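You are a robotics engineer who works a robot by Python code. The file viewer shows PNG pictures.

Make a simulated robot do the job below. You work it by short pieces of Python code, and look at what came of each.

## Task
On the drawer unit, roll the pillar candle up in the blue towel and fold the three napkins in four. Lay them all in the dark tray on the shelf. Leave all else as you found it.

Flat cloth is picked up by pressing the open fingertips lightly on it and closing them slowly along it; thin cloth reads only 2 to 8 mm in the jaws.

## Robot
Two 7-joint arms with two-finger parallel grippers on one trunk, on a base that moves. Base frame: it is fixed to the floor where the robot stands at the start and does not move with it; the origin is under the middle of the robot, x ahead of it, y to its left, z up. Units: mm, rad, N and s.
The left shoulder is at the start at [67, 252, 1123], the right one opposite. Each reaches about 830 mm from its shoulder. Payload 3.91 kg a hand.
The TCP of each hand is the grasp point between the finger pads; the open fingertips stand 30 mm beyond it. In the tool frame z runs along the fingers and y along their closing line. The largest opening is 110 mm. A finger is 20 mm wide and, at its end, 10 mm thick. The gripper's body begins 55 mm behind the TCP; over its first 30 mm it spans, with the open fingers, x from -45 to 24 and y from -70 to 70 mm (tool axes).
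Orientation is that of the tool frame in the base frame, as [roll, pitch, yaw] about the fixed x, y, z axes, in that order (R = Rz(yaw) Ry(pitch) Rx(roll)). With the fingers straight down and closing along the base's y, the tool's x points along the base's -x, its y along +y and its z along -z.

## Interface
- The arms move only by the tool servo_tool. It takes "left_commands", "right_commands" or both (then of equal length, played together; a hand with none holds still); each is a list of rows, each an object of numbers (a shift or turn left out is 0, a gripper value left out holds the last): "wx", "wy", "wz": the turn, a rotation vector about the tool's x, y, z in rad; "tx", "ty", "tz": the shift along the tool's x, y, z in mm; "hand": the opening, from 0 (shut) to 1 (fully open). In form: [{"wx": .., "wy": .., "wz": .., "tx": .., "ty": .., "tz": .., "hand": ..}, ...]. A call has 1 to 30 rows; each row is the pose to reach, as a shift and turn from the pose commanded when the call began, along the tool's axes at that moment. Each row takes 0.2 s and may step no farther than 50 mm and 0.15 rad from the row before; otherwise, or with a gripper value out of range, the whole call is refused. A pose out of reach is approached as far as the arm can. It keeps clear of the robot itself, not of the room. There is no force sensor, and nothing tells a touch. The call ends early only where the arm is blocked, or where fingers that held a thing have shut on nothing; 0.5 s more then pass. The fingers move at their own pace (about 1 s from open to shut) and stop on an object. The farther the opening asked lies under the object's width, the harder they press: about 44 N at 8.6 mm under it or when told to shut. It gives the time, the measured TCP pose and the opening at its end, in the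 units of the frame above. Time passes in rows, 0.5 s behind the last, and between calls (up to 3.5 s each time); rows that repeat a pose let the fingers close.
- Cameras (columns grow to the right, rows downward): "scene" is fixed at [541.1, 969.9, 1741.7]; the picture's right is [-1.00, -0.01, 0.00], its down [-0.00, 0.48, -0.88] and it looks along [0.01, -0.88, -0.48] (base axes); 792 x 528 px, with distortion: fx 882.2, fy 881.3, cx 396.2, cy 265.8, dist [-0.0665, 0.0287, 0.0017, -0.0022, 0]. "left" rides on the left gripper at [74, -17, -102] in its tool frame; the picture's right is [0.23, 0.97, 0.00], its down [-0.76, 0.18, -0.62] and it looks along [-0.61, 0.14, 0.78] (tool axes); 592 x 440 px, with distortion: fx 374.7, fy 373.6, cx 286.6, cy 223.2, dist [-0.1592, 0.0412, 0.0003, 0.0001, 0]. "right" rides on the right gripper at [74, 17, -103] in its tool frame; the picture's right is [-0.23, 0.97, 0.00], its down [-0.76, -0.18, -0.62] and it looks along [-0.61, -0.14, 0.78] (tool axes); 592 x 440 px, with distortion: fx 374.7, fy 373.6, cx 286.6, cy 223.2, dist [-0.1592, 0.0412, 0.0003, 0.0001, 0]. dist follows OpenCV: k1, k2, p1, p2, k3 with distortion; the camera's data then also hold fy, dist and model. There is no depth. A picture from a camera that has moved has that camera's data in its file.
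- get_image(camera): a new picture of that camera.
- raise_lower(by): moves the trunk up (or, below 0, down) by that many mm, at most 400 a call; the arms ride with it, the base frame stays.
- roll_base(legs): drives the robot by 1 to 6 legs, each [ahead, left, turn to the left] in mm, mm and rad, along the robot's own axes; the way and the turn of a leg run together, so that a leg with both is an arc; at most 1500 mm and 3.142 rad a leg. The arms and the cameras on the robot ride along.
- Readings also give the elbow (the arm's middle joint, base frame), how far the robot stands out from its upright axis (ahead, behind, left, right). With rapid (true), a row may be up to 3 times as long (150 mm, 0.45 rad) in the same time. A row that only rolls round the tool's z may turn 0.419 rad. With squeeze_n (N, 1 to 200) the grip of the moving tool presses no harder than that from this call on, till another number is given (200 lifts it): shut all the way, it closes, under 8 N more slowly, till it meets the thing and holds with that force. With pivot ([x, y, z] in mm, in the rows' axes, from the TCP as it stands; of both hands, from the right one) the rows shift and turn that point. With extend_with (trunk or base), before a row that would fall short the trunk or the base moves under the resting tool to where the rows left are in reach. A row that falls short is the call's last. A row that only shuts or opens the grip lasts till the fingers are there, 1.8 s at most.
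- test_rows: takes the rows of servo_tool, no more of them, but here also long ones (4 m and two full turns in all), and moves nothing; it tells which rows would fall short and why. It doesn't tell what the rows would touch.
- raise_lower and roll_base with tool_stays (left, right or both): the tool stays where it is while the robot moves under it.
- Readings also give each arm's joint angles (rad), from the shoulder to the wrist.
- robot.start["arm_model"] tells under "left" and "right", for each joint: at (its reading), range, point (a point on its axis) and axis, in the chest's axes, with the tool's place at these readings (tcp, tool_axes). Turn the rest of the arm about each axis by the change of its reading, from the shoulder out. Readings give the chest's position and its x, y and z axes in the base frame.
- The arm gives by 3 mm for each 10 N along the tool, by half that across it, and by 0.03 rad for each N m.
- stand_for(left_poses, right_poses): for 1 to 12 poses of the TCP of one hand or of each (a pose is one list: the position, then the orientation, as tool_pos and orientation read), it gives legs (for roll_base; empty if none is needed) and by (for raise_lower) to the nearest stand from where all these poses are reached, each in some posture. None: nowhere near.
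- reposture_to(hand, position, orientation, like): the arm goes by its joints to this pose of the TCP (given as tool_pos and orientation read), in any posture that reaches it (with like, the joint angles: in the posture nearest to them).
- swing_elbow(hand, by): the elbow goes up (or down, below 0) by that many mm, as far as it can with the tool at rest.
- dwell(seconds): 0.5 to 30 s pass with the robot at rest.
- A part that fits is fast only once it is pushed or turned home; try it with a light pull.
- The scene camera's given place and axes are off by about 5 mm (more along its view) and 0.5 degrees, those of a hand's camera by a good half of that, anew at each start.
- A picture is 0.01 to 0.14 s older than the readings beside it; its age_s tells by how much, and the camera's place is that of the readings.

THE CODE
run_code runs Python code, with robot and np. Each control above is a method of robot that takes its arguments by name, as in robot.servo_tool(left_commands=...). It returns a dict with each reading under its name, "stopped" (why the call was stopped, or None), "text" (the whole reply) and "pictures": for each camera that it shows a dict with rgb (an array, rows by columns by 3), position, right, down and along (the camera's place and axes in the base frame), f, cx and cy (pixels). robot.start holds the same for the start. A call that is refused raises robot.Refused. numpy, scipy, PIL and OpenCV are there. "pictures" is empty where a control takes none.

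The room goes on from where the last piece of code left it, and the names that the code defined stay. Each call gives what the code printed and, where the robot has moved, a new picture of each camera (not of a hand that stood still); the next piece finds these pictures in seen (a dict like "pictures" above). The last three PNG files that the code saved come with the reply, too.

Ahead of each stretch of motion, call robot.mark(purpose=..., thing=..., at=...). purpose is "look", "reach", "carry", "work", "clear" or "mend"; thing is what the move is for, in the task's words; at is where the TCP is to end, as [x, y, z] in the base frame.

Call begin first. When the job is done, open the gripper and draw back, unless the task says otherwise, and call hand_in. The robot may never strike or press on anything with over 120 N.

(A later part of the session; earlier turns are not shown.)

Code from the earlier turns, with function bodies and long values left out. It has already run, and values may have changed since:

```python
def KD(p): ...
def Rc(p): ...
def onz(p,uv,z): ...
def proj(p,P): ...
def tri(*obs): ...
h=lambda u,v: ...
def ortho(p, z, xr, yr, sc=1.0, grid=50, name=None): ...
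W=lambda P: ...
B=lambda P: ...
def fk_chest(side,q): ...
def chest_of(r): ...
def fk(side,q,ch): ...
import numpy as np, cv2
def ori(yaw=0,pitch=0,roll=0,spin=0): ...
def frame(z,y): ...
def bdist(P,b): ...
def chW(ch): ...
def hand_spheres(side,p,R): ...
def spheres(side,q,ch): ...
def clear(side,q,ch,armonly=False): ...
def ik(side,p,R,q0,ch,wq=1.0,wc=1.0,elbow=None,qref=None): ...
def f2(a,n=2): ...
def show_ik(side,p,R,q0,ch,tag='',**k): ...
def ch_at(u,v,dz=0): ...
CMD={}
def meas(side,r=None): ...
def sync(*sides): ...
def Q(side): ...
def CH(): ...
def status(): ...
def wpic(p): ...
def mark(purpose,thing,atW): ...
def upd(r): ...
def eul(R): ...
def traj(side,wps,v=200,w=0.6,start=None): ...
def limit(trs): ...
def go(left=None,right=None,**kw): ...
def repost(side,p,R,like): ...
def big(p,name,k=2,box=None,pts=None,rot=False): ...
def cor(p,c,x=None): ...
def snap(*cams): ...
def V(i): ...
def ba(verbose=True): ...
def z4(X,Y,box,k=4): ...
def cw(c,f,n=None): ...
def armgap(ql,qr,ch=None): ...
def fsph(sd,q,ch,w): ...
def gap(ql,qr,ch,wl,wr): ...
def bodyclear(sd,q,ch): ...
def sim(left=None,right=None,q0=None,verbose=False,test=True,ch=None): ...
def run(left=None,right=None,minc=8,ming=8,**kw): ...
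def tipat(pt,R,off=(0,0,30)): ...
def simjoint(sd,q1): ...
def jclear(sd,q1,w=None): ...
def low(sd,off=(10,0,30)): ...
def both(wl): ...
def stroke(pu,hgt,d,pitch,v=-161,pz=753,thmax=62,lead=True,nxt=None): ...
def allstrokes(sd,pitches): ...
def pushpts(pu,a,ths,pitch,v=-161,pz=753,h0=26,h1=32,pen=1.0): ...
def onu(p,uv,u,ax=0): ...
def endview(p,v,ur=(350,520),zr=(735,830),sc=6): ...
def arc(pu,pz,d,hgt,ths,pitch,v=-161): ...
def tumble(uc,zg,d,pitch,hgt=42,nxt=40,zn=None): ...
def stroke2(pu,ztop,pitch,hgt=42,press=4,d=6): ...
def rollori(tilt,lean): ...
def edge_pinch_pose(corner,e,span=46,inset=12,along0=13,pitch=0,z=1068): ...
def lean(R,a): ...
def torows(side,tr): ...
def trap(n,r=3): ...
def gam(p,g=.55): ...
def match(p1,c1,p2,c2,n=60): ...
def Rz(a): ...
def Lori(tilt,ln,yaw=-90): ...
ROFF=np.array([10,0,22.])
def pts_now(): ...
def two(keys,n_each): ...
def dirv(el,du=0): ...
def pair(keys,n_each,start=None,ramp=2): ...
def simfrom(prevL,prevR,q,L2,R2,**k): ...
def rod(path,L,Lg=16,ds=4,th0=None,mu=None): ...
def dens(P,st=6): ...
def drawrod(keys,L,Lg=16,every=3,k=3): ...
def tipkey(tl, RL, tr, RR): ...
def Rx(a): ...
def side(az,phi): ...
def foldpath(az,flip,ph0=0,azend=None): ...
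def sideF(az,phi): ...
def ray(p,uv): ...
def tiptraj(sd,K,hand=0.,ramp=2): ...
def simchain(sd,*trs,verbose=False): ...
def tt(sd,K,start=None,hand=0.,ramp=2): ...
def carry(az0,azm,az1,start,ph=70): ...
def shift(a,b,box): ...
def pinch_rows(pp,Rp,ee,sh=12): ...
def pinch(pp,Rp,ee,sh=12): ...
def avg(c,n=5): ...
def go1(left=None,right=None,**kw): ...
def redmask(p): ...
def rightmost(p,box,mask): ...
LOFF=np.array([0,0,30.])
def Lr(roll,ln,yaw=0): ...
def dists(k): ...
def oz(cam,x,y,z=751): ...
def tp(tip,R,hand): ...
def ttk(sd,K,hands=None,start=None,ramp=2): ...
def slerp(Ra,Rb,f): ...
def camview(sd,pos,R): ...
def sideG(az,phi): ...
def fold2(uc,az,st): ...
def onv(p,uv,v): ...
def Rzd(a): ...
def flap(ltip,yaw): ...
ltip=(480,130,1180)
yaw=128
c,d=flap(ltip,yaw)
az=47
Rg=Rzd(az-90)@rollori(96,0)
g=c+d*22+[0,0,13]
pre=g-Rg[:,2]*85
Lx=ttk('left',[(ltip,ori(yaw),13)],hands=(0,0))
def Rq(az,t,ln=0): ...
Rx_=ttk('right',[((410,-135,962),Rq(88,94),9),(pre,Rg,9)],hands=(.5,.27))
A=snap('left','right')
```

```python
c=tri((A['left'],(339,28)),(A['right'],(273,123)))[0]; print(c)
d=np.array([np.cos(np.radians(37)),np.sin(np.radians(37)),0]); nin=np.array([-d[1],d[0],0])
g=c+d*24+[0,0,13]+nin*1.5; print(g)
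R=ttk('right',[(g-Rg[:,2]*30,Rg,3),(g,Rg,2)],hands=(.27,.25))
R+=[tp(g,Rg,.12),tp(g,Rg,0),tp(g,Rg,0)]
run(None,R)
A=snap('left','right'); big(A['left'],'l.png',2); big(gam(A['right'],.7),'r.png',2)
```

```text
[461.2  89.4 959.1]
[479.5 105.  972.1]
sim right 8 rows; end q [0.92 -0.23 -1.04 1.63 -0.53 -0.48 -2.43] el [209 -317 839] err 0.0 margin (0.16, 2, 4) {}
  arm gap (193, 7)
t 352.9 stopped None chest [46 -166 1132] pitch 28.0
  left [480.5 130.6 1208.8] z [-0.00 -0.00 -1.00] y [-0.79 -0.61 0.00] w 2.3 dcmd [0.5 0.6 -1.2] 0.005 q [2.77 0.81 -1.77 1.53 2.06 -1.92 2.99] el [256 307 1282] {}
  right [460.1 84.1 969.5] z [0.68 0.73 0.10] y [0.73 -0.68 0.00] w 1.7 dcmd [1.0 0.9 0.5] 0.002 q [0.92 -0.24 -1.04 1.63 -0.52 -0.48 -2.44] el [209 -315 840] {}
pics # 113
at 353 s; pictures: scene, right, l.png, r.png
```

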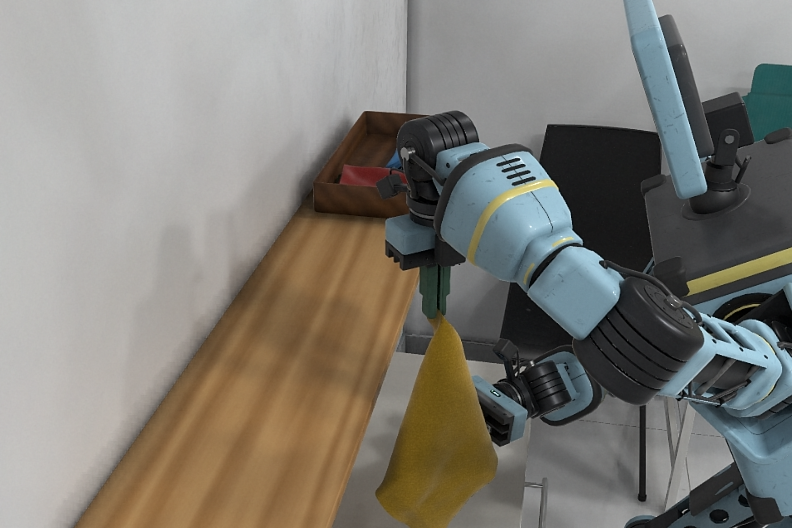

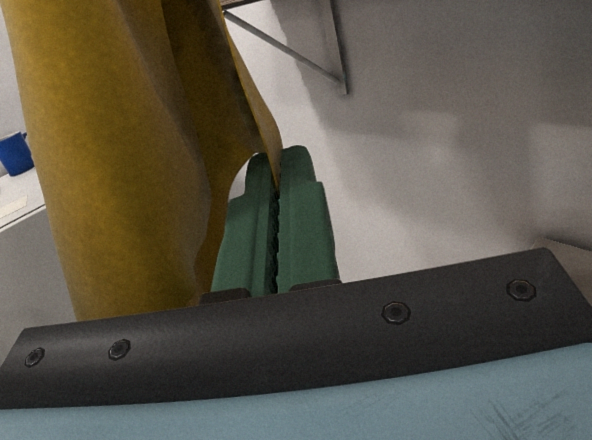

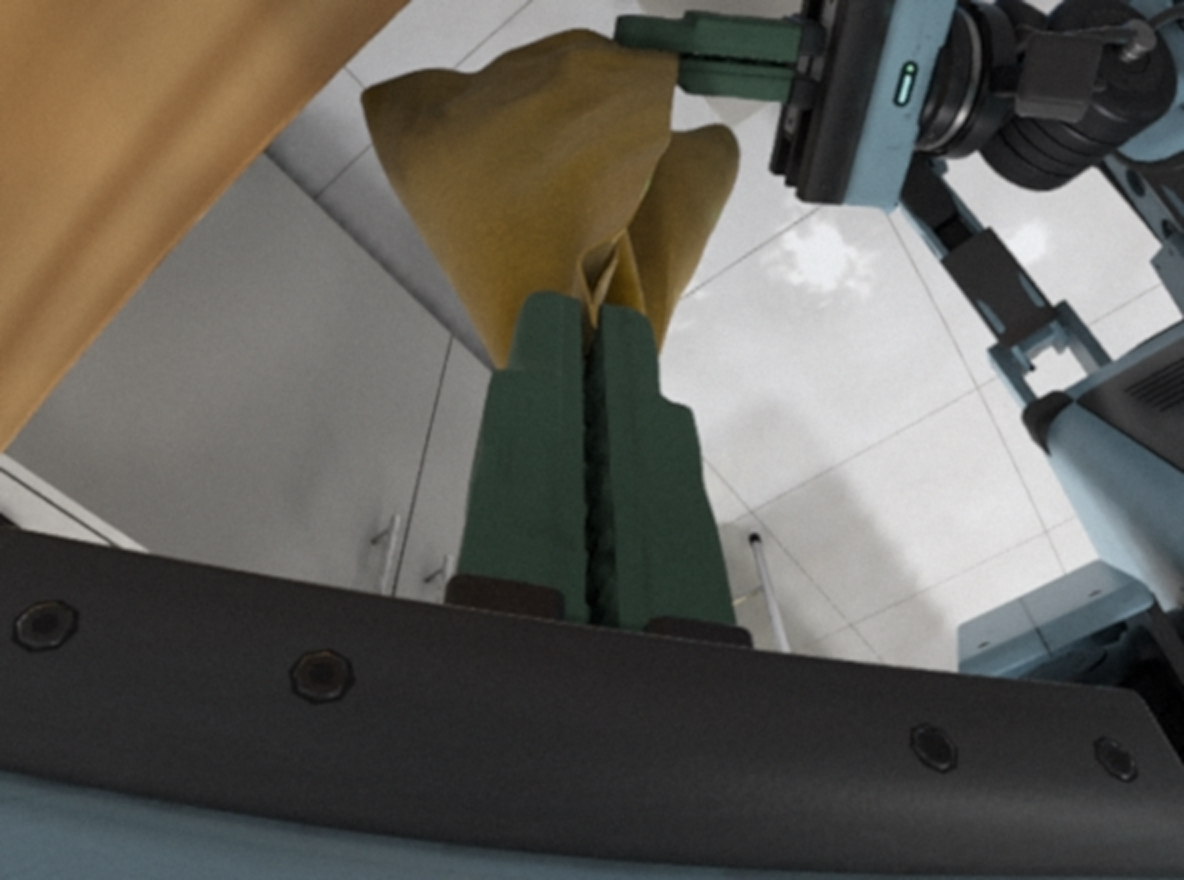

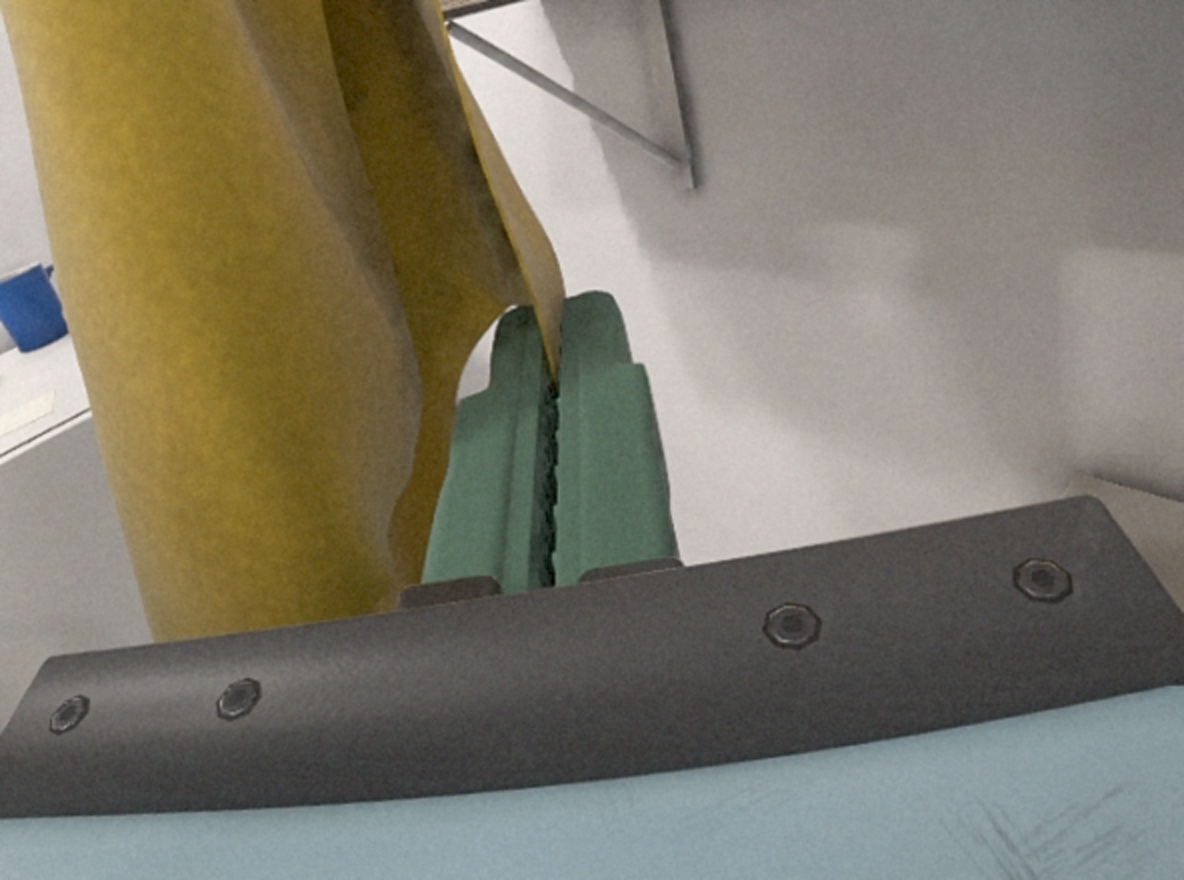

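```python
import linecache
a,b=pts_now(); print(a,b,ROFF,dists((a,CMD['left'][1],b,CMD['right'][1])))
ks=[k for k in linecache.cache if str(k).startswith('code')]
print(len(ks),ks[:3],ks[-3:])
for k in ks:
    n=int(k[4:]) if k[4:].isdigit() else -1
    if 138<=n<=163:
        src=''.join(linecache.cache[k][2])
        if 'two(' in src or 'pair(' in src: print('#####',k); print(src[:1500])
```

```text
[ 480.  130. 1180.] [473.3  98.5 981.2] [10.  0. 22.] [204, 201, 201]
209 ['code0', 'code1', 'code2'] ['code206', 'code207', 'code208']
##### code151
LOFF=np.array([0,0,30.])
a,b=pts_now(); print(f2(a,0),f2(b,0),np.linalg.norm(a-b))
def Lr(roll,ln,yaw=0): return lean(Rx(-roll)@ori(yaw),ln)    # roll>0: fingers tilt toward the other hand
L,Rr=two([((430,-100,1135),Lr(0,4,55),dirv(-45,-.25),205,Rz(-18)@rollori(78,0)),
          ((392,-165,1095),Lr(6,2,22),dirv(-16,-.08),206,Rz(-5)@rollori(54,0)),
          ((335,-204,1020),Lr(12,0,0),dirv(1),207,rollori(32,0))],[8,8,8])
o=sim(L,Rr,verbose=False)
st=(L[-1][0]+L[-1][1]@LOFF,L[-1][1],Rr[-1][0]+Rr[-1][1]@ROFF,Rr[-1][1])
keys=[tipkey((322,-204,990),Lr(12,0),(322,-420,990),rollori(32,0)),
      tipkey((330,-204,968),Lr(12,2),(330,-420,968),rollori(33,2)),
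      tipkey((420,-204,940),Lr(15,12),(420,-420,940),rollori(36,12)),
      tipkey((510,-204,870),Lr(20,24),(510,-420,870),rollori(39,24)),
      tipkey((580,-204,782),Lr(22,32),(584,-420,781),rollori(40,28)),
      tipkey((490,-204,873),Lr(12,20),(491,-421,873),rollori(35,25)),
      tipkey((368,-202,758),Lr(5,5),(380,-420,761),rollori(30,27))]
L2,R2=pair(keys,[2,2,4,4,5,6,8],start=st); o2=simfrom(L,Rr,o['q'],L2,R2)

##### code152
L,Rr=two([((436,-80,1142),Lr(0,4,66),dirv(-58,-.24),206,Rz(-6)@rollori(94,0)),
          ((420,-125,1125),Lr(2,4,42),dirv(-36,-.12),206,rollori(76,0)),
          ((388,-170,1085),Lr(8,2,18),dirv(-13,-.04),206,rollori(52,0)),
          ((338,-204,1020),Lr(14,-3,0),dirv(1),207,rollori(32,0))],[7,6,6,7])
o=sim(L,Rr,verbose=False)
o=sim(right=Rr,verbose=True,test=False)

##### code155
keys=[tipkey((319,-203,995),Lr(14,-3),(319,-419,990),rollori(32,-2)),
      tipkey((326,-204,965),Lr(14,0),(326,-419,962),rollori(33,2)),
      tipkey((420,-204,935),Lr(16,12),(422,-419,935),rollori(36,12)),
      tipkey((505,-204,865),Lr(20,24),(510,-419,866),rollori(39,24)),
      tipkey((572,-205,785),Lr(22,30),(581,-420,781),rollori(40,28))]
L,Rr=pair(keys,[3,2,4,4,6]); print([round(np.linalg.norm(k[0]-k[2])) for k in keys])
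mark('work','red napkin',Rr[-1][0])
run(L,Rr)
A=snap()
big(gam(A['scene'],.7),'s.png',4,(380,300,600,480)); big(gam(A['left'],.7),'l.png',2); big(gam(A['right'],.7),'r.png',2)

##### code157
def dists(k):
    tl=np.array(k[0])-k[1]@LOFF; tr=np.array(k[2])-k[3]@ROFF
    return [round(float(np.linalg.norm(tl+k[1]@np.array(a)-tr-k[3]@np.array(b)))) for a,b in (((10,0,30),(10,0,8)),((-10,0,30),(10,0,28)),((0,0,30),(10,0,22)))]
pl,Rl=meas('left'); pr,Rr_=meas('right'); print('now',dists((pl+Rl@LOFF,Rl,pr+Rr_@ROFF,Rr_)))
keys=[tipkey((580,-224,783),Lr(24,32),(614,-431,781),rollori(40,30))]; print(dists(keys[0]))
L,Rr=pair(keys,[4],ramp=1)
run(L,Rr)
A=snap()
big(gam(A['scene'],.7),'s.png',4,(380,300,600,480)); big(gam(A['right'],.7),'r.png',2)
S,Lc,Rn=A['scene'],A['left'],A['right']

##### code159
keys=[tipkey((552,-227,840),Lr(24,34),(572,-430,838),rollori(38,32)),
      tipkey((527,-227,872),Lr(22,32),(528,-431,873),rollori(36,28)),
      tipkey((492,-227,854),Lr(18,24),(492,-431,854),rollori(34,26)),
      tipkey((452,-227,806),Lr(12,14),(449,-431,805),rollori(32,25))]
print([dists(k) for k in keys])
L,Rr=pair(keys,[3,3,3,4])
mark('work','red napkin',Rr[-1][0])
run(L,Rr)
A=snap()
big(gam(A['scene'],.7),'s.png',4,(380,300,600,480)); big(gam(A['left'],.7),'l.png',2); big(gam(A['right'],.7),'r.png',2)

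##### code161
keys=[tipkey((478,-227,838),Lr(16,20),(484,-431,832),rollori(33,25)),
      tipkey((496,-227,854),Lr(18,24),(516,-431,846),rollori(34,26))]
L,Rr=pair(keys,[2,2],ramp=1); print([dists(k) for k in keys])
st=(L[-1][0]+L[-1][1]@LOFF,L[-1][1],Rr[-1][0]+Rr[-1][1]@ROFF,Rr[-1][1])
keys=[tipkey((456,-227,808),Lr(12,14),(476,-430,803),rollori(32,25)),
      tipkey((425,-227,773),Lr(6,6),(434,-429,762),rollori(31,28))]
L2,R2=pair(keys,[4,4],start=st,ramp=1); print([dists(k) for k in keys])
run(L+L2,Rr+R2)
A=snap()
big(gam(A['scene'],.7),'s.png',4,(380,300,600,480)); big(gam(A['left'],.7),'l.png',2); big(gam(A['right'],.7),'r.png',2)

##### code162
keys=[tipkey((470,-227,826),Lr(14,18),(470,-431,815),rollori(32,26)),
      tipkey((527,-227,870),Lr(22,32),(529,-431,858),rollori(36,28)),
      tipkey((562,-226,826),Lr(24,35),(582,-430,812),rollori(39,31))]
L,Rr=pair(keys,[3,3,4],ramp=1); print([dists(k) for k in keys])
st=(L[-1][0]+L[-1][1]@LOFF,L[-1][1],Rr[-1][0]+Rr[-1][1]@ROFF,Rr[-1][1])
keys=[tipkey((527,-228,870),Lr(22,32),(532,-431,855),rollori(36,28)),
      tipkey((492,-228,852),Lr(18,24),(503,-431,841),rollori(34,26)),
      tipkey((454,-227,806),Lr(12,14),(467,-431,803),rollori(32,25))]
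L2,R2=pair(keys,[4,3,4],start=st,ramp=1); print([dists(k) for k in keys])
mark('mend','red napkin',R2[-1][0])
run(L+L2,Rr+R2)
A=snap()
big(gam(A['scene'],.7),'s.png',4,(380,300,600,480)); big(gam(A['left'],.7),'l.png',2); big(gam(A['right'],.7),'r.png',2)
at 353 s; pictures: none, as the robot has not moved
```

```python
L1,R1=two([((462,35,1165),Lr(0,4,100),dirv(-73,-.17),199,Rq(72,96)),
          ((440,-62,1146),Lr(0,4,68),dirv(-58,-.20),198,Rq(87,93)),
          ((420,-124,1125),Lr(2,4,42),dirv(-36,-.12),197,rollori(76,0)),
          ((388,-174,1085),Lr(8,2,18),dirv(-13,-.04),196,rollori(52,0)),
          ((338,-210,1022),Lr(14,-3,0),dirv(1),195,rollori(32,0))],[7,6,5,6,7])
o=sim(L1,R1)
sim(right=R1,verbose=True,test=False)
st=(L1[-1][0]+L1[-1][1]@LOFF,L1[-1][1],R1[-1][0]+R1[-1][1]@ROFF,R1[-1][1]); print(dists(st), R1[-1][0]+R1[-1][1]@[0,0,30])
```

```text
sim left 31 rows; end q [2.33 0.28 -1.47 2.02 1.89 -1.36 1.77] el [379 150 1214] err 0.0 margin (0.03, 7, 0) {'body': (34, 30)}
sim right 31 rows; end q [2.65 1.45 -1.90 2.34 -0.99 1.27 -0.70] el [126 -745 1152] err 0.1 margin (0.17, 4, 30) {'shelf': (76, 17), 'unit': (62, 3)}
  arm gap (148, 30)
0 right [457 78 969] [0.93 -0.20 -1.06 1.66 -0.49 -0.49 -2.42] [216 -327 839] 0.0 {}
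1 right [452 67 968] [0.97 -0.13 -1.08 1.71 -0.42 -0.48 -2.42] [227 -348 839] 0.0 {}
2 right [446 49 968] [1.01 -0.04 -1.11 1.78 -0.32 -0.46 -2.41] [241 -378 842] 0.0 {}
3 right [440 31 967] [1.06 0.06 -1.14 1.84 -0.23 -0.43 -2.40] [255 -410 848] 0.0 {}
4 right [434 11 966] [1.11 0.15 -1.17 1.89 -0.16 -0.38 -2.38] [267 -441 857] 0.0 {}
5 right [429 -9 966] [1.16 0.24 -1.20 1.94 -0.09 -0.31 -2.35] [277 -471 870] 0.0 {}
6 right [424 -30 965] [1.21 0.34 -1.24 1.97 -0.03 -0.23 -2.33] [285 -501 885] 0.0 {}
7 right [420 -52 965] [1.26 0.43 -1.28 2.01 0.02 -0.16 -2.30] [290 -529 902] 0.0 {}
8 right [416 -76 965] [1.31 0.52 -1.31 2.04 0.06 -0.09 -2.28] [291 -557 920] 0.0 {}
9 right [412 -103 965] [1.36 0.61 -1.35 2.07 0.09 -0.00 -2.25] [290 -585 941] 0.0 {}
10 right [408 -130 966] [1.42 0.70 -1.40 2.10 0.10 0.09 -2.22] [286 -611 962] 0.0 {}
11 right [404 -156 968] [1.47 0.79 -1.45 2.11 0.11 0.19 -2.18] [279 -634 984] 0.0 {}
12 right [401 -182 970] [1.53 0.87 -1.50 2.12 0.10 0.30 -2.14] [271 -653 1005] 0.0 {}
13 right [398 -208 974] [1.64 0.96 -1.58 2.15 0.07 0.34 -2.06] [262 -673 1034] 0.0 {}
14 right [397 -236 981] [1.77 1.04 -1.67 2.17 0.01 0.39 -1.96] [249 -691 1064] 0.0 {}
15 right [397 -264 990] [1.91 1.12 -1.76 2.19 -0.07 0.45 -1.83] [233 -705 1090] 0.0 {}
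16 right [397 -288 999] [2.03 1.18 -1.84 2.19 -0.16 0.52 -1.70] [217 -715 1110] 0.0 {}
17 right [396 -309 1007] [2.14 1.23 -1.89 2.19 -0.27 0.59 -1.57] [202 -723 1124] 0.0 {}
18 right [394 -328 1015] [2.24 1.28 -1.93 2.20 -0.38 0.65 -1.43] [187 -729 1134] 0.0 {}
19 right [392 -345 1024] [2.32 1.32 -1.95 2.20 -0.48 0.72 -1.30] [173 -734 1140] 0.0 {}
20 right [389 -361 1032] [2.40 1.35 -1.95 2.20 -0.57 0.80 -1.19] [162 -737 1145] 0.0 {}
21 right [386 -374 1040] [2.46 1.37 -1.94 2.20 -0.65 0.88 -1.09] [155 -739 1148] 0.0 {}
22 right [382 -384 1045] [2.50 1.39 -1.94 2.21 -0.71 0.95 -1.01] [149 -740 1151] 0.0 {}
23 right [377 -393 1048] [2.54 1.40 -1.93 2.22 -0.76 1.01 -0.95] [145 -741 1152] 0.0 {}
24 right [372 -400 1049] [2.57 1.41 -1.92 2.23 -0.80 1.06 -0.90] [140 -742 1152] 0.0 {}
25 right [366 -407 1049] [2.59 1.42 -1.92 2.25 -0.84 1.11 -0.86] [137 -743 1153] 0.0 {}
26 right [360 -413 1049] [2.61 1.43 -1.91 2.26 -0.88 1.16 -0.82] [133 -744 1153] 0.0 {}
27 right [353 -418 1047] [2.63 1.44 -1.91 2.29 -0.91 1.20 -0.78] [131 -744 1153] 0.0 {}
28 right [346 -422 1044] [2.64 1.44 -1.90 2.31 -0.95 1.24 -0.74] [128 -745 1152] 0.0 {}
29 right [341 -424 1041] [2.65 1.45 -1.90 2.33 -0.98 1.26 -0.72] [127 -745 1152] 0.0 {}
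30 right [338 -425 1039] [2.65 1.45 -1.90 2.34 -0.99 1.27 -0.70] [126 -745 1152] 0.0 {}
sim right 31 rows; end q [2.65 1.45 -1.90 2.34 -0.99 1.27 -0.70] el [126 -745 1152] err 0.1 margin (0.17, 4, 30) {'shelf': (76, 17), 'unit': (62, 3)}
  arm gap (198, 0)
[203, 192, 195] [ 338.  -409.2 1013.3]
at 353 s; pictures: scene
```

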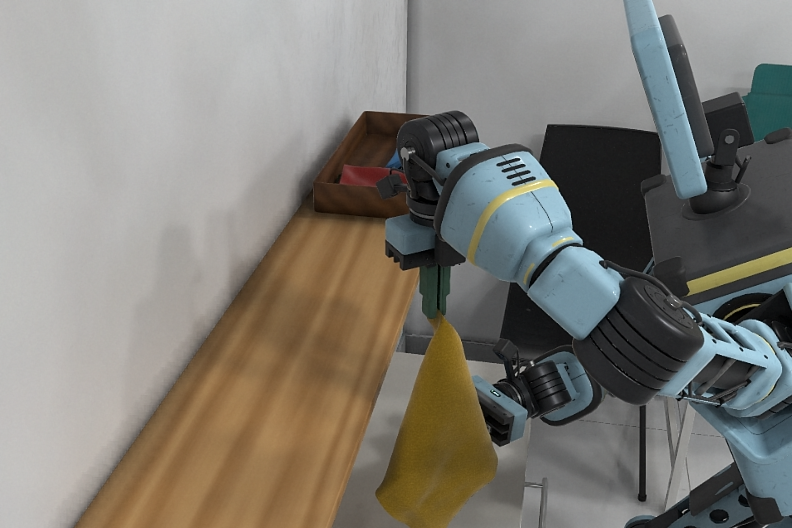

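```python
mark('work','yellow napkin',R1[-1][0])
run(L1,R1)
A=snap('left','right','scene'); big(gam(A['left'],.7),'l.png',2); big(gam(A['right'],.7),'r.png',2); big(gam(A['scene'],.8),'s.png',3,box=(380,220,640,480))
```

```text
sim left 31 rows; end q [2.33 0.28 -1.47 2.02 1.89 -1.36 1.77] el [379 150 1214] err 0.0 margin (0.03, 7, 0) {'body': (34, 30)}
sim right 31 rows; end q [2.65 1.45 -1.90 2.34 -0.99 1.27 -0.70] el [126 -745 1152] err 0.1 margin (0.17, 4, 30) {'shelf': (76, 17), 'unit': (62, 3)}
  arm gap (148, 30)
t 360.0 stopped None chest [46 -166 1132] pitch 28.0
  left [339.7 -202.2 1050.3] z [-0.05 -0.24 -0.97] y [-0.01 0.97 -0.24] w 2.3 dcmd [0.2 0.5 -0.8] 0.004 q [2.31 0.28 -1.46 2.03 1.87 -1.37 1.77] el [380 150 1209] {}
  right [338.6 -424.5 1038.7] z [0.00 0.53 -0.85] y [1.00 -0.01 -0.00] w 1.7 dcmd [0.6 0.7 -0.1] 0.006 q [2.65 1.45 -1.91 2.34 -0.99 1.26 -0.70] el [128 -745 1153] {}
pics # 114
at 360 s; pictures: scene, right, left, l.png, r.png, s.png
```

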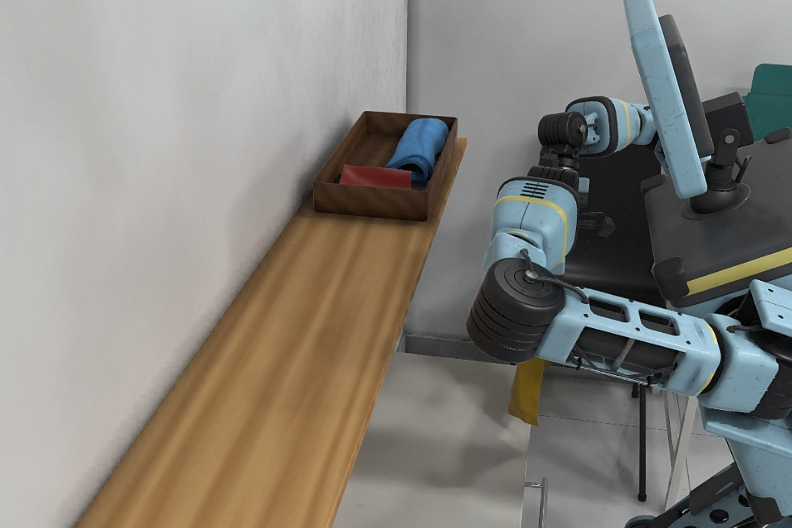

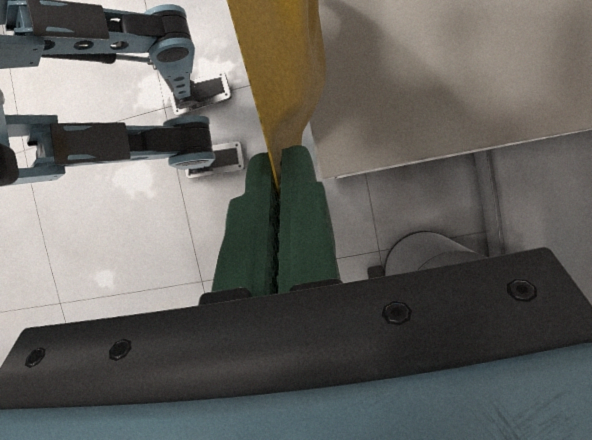

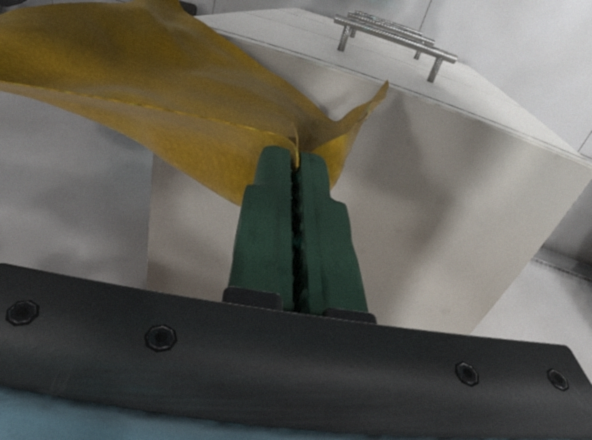

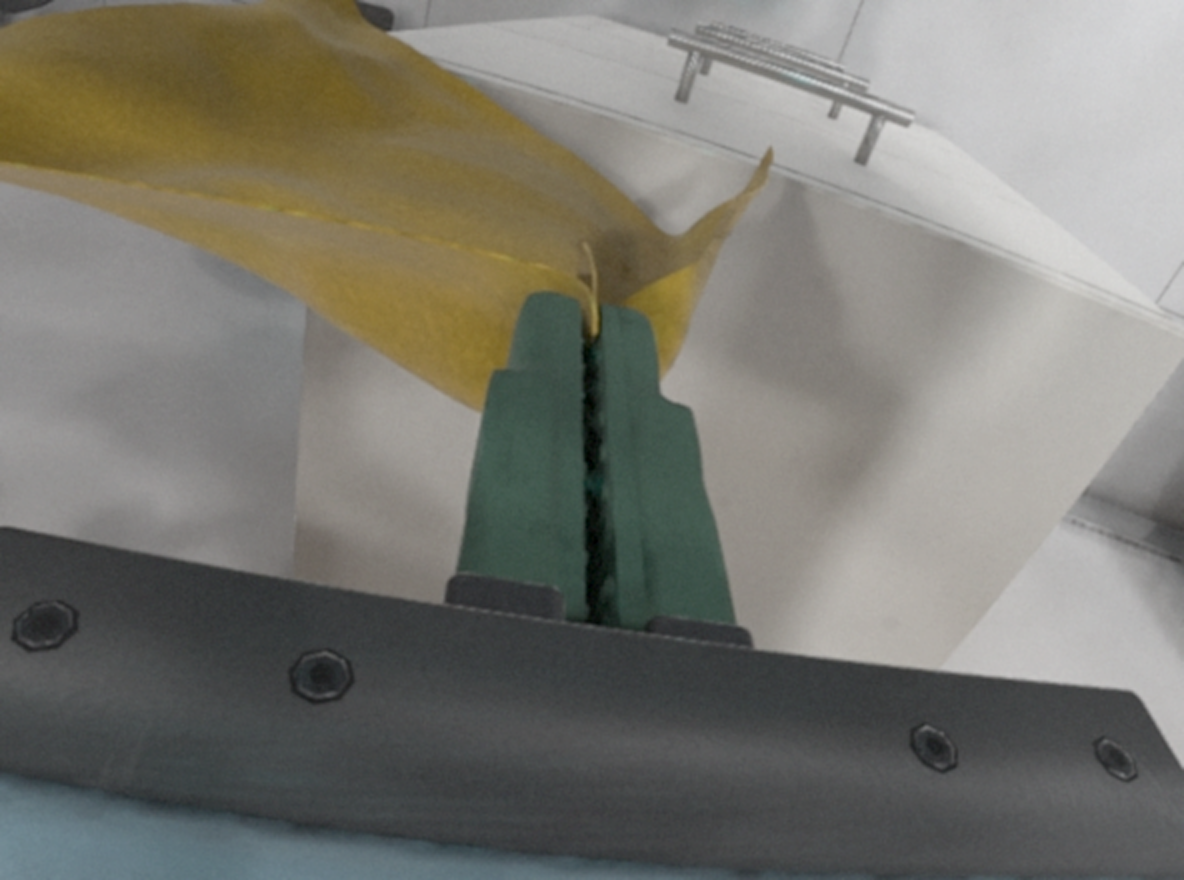

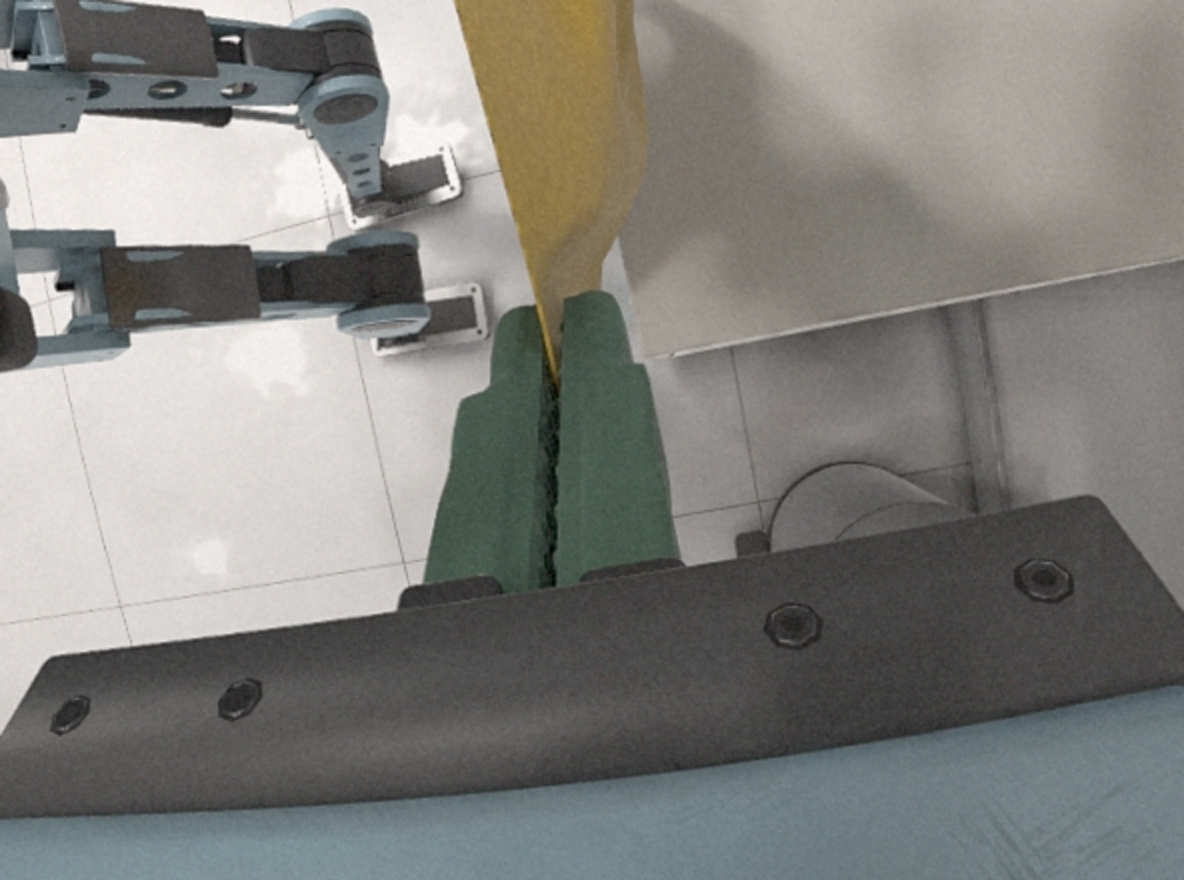

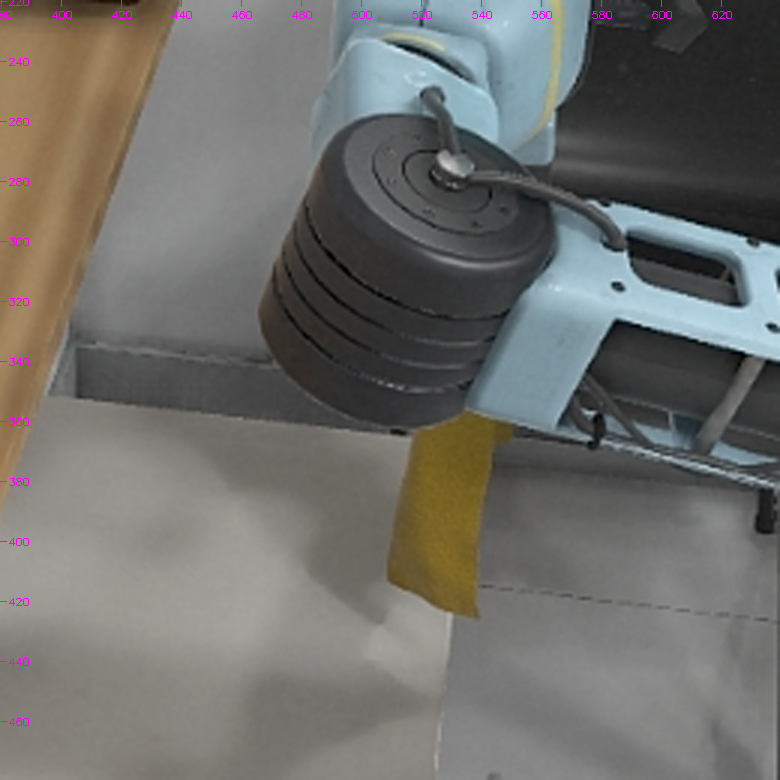

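```python
print(tri((A['left'],h(772,147)),(A['scene'],(380+480/3,220+617/3))))
print(tri((A['left'],h(672,235)),(A['scene'],(380+388/3,220+580/3))))
print([np.round(onz(A['left'],np.array(h(*p)),765)) for p in ((560,140),(440,68),(380,30),(350,0))])
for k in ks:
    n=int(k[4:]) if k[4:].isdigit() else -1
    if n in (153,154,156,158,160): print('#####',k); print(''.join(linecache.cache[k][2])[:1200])
```

```text
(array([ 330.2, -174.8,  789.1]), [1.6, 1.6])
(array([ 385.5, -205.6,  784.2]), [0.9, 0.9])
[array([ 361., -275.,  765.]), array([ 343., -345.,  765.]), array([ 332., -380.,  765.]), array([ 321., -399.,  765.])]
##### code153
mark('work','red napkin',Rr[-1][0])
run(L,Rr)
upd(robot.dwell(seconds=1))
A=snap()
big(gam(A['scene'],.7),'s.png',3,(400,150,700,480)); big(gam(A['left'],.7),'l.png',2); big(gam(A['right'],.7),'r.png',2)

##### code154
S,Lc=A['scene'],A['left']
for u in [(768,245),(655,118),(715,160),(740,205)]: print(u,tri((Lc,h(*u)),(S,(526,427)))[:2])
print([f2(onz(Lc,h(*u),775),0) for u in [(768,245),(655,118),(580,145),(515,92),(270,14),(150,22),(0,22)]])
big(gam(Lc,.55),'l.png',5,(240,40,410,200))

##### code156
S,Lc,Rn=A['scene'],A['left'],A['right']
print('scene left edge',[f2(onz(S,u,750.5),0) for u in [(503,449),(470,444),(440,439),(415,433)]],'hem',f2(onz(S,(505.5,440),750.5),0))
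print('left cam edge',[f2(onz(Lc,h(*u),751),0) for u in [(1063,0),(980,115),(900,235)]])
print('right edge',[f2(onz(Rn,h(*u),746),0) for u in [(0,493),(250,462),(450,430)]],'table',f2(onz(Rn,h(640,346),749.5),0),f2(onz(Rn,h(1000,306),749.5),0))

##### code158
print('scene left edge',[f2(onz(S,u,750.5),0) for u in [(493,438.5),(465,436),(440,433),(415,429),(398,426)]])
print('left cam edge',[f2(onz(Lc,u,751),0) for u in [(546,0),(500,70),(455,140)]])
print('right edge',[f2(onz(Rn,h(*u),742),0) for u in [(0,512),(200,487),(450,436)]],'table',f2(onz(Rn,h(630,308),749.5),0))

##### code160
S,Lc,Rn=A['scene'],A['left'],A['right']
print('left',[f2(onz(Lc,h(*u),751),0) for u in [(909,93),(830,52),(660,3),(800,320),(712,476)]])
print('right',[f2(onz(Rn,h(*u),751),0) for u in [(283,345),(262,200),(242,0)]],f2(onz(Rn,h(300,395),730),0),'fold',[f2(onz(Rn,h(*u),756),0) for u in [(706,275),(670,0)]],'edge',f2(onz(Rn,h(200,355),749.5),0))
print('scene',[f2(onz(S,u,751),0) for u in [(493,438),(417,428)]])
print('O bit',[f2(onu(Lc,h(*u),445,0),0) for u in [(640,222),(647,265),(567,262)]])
at 360 s; pictures: none, as the robot has not moved
```

```python
keys=[tipkey((319,-211,993),Lr(14,-8),(319,-410,988),rollori(32,-2)),
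      tipkey((326,-211,963),Lr(14,-3),(326,-410,960),rollori(33,2)),
      tipkey((418,-213,933),Lr(16,12),(424,-411,935),rollori(36,12)),
      tipkey((500,-219,865),Lr(20,24),(520,-416,866),rollori(39,24)),
      tipkey((566,-235,785),Lr(24,32),(610,-429,781),rollori(40,30))]
print([dists(k) for k in keys])
L,R=pair(keys,[3,2,4,4,6]); o=sim(L,R)
```

```text
[[203, 192, 195], [204, 192, 195], [205, 191, 195], [206, 191, 195], [206, 190, 195]]
sim left 19 rows; end q [1.90 0.23 -1.88 1.61 0.77 -0.80 1.65] el [388 136 1061] err 0.0 margin (0.4, 4, 5) {'shelf': (31, 15), 'unit': (73, 18), 'body': (31, 1)}
sim right 19 rows; end q [1.80 0.97 -1.78 1.42 -0.80 0.53 -1.91] el [268 -675 1061] err 0.1 margin (0.09, 4, 5) {'shelf': (37, 13), 'tray': (64, 13)}
  arm gap (148, 2)
at 361 s; pictures: scene
```

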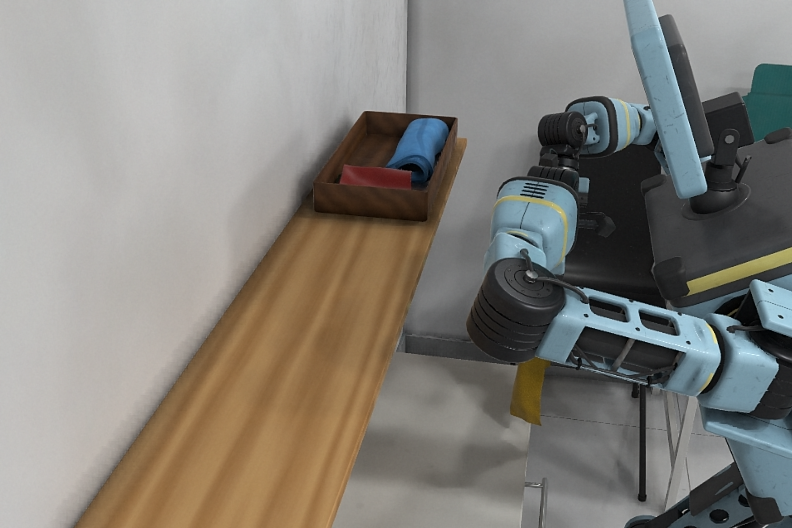

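```python
mark('work','yellow napkin',R[-1][0])
run(L,R)
A=snap('left','right','scene'); big(gam(A['left'],.7),'l.png',2); big(gam(A['right'],.7),'r.png',2); big(gam(A['scene'],.7),'s.png',4,box=(370,300,590,480))
```

```text
sim left 19 rows; end q [1.90 0.23 -1.88 1.61 0.77 -0.80 1.65] el [388 136 1061] err 0.0 margin (0.4, 4, 5) {'shelf': (31, 15), 'unit': (73, 18), 'body': (31, 1)}
sim right 19 rows; end q [1.80 0.97 -1.78 1.42 -0.80 0.53 -1.91] el [268 -675 1061] err 0.1 margin (0.09, 4, 5) {'shelf': (37, 13), 'tray': (64, 13)}
  arm gap (148, 2)
t 365.3 stopped None chest [46 -166 1132] pitch 28.0
  left [551.9 -223.3 807.0] z [0.49 -0.41 -0.77] y [0.21 0.91 -0.35] w 2.3 dcmd [0.4 -0.5 -1.2] 0.004 q [1.90 0.24 -1.88 1.60 0.76 -0.79 1.65] el [388 135 1060] {'shelf': 39}
  right [598.9 -447.1 801.0] z [0.38 0.65 -0.66] y [0.87 -0.00 0.50] w 1.7 dcmd [0.3 1.1 0.1] 0.005 q [1.77 0.97 -1.74 1.42 -0.83 0.54 -1.89] el [267 -675 1057] {'shelf': 49}
pics # 115
at 365 s; pictures: scene, right, left, l.png, r.png, s.png
```

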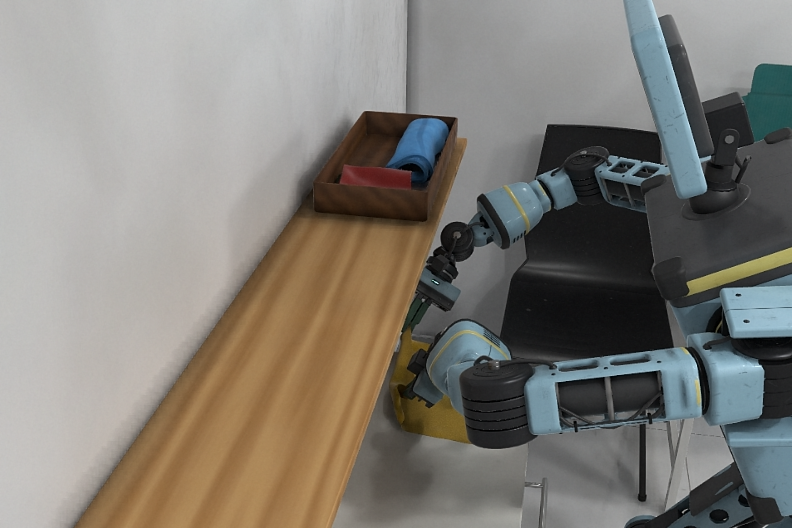

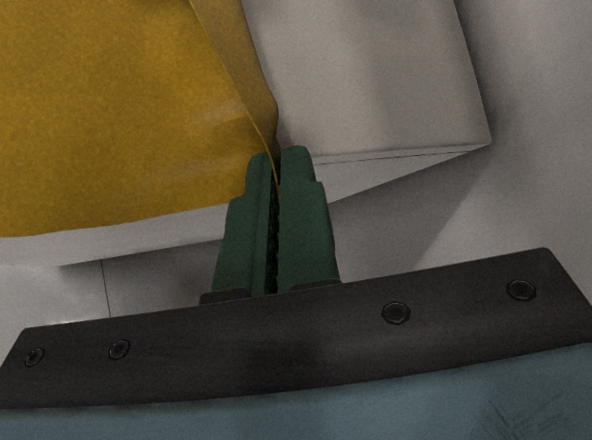

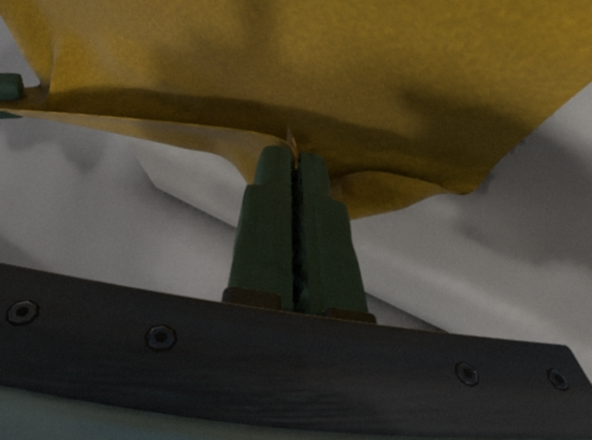

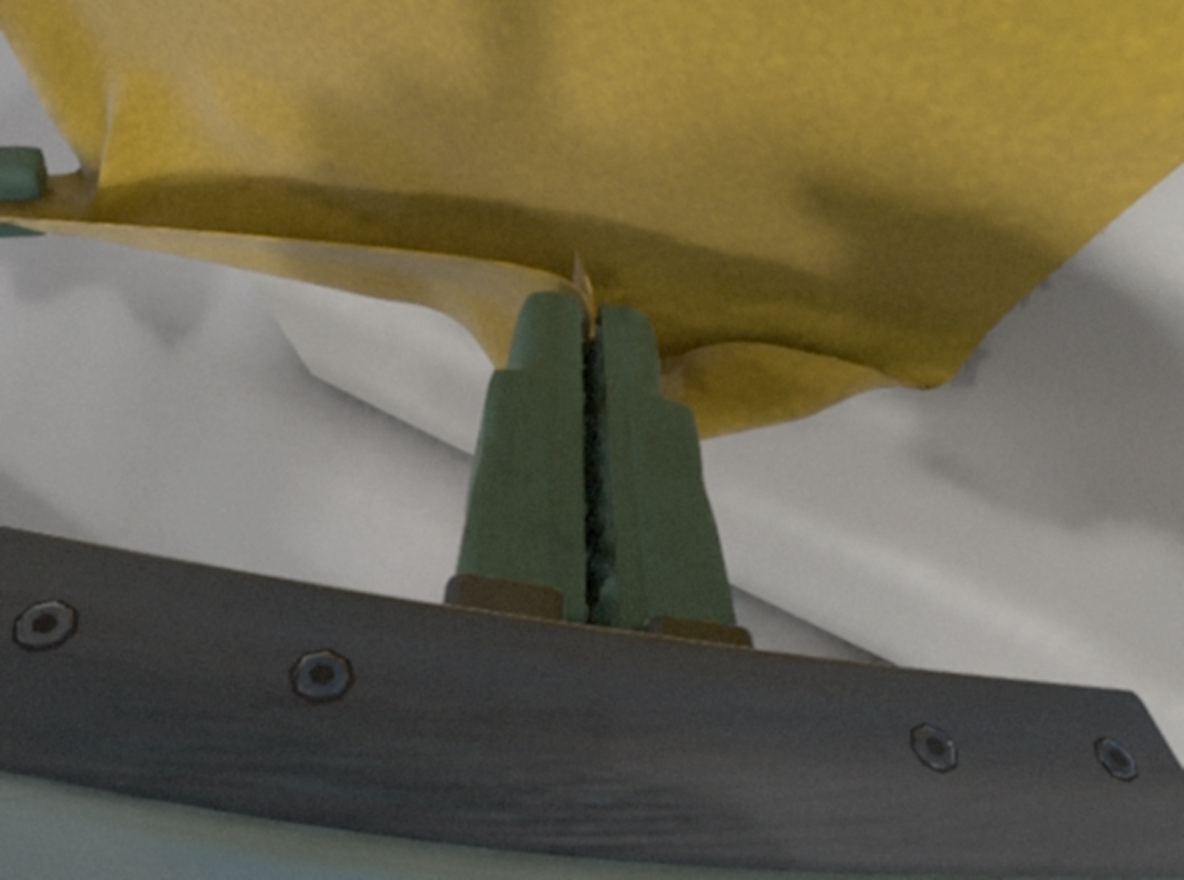

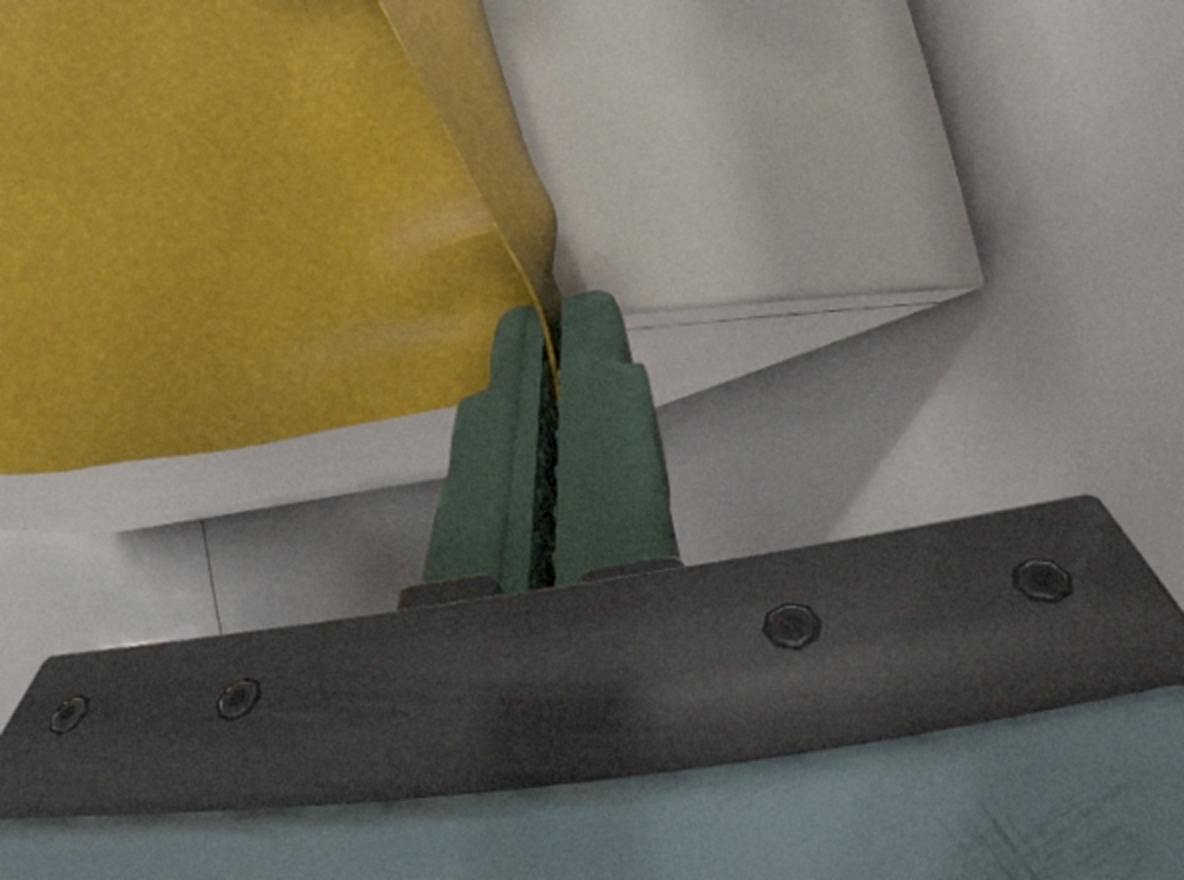

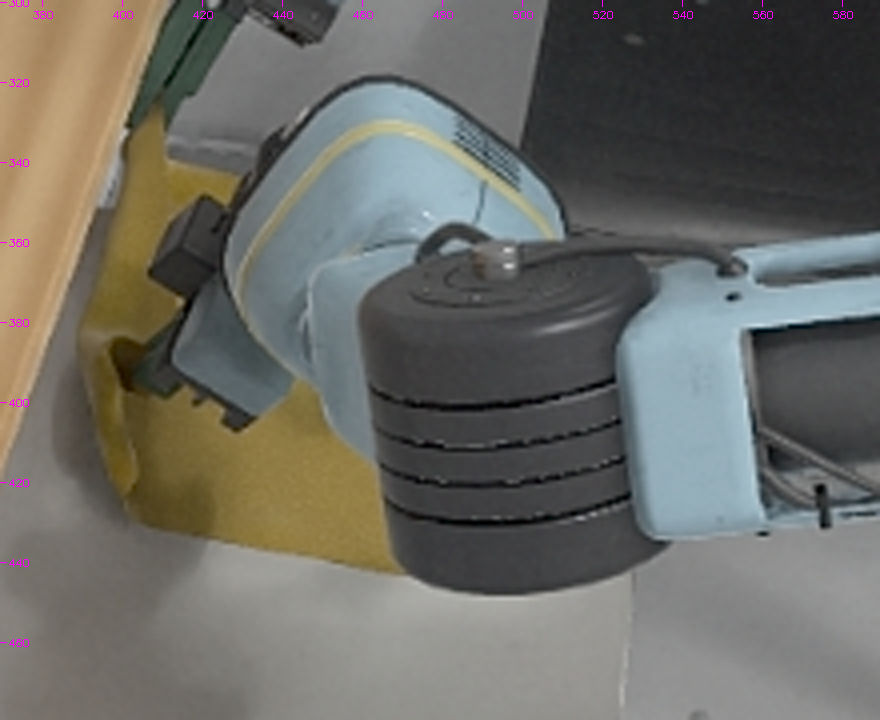

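```python
S,Lc,Rn=A['scene'],A['left'],A['right']
print('scene left edge',[f2(onz(S,np.array(u,float),750.5),0) for u in [(405,430.5),(440,438),(468,443)]])
print('left cam edge',[f2(onz(Lc,np.array(h(*u)),751),0) for u in [(1184,163),(1050,275),(945,385)]])
print('right edge',[f2(onz(Rn,np.array(h(*u)),738),0) for u in [(0,474),(250,447),(450,408)]],'table',f2(onz(Rn,np.array(h(630,312)),747),0))
keys=[tipkey((541,-234,830),Lr(24,33),(565,-430,827),rollori(38,30)),
      tipkey((509,-233,866),Lr(21,29),(512,-431,862),rollori(36,27))]
print([dists(k) for k in keys])
L,R=pair(keys,[3,3],ramp=1); o=sim(L,R)
if o['ok'] and o['clear']>20:
    run(L,R)
    A=snap('left','right','scene'); big(gam(A['left'],.7),'l.png',2); big(gam(A['right'],.7),'r.png',2); big(gam(A['scene'],.7),'s.png',4,box=(370,300,590,480))
```

```text
scene left edge ['[565 -166 751]', '[501 -158 750]', '[452 -153 750]']
left cam edge ['[508 -163 751]', '[536 -166 751]', '[577 -166 751]']
right edge ['[493 -435 738]', '[547 -437 738]', '[595 -435 738]'] table [644 -417 747]
[[204, 190, 194], [204, 191, 195]]
sim left 6 rows; end q [2.06 0.27 -1.80 1.87 0.93 -1.04 1.74] el [392 146 1115] err 0.0 margin (0.64, 4, 5) {'shelf': (37, 0)}
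sim right 6 rows; end q [2.13 1.27 -1.97 1.96 -1.28 0.55 -1.29] el [191 -727 1119] err 0.1 margin (0.55, 4, 5) {'shelf': (47, 2), 'tray': (74, 2)}
  arm gap (169, 5)
sim left 6 rows; end q [2.06 0.27 -1.80 1.87 0.93 -1.04 1.74] el [392 146 1115] err 0.0 margin (0.64, 4, 5) {'shelf': (37, 0)}
sim right 6 rows; end q [2.13 1.27 -1.97 1.96 -1.28 0.55 -1.29] el [191 -727 1119] err 0.1 margin (0.55, 4, 5) {'shelf': (47, 2), 'tray': (74, 2)}
  arm gap (169, 5)
t 366.9 stopped None chest [46 -166 1131] pitch 28.1
  left [494.8 -221.8 889.9] z [0.45 -0.36 -0.82] y [0.18 0.93 -0.31] w 2.3 dcmd [-0.6 0.4 -0.6] 0.004 q [2.06 0.27 -1.80 1.88 0.93 -1.03 1.73] el [392 147 1115] {'shelf': 52}
  right [501.1 -448.3 883.8] z [0.37 0.59 -0.72] y [0.89 -0.00 0.45] w 1.7 dcmd [0.1 0.3 0.2] 0.006 q [2.20 1.25 -2.06 1.96 -1.24 0.53 -1.30] el [193 -726 1126] {'shelf': 57}
pics # 116
at 367 s; pictures: scene, right, left, l.png, r.png, s.png
```

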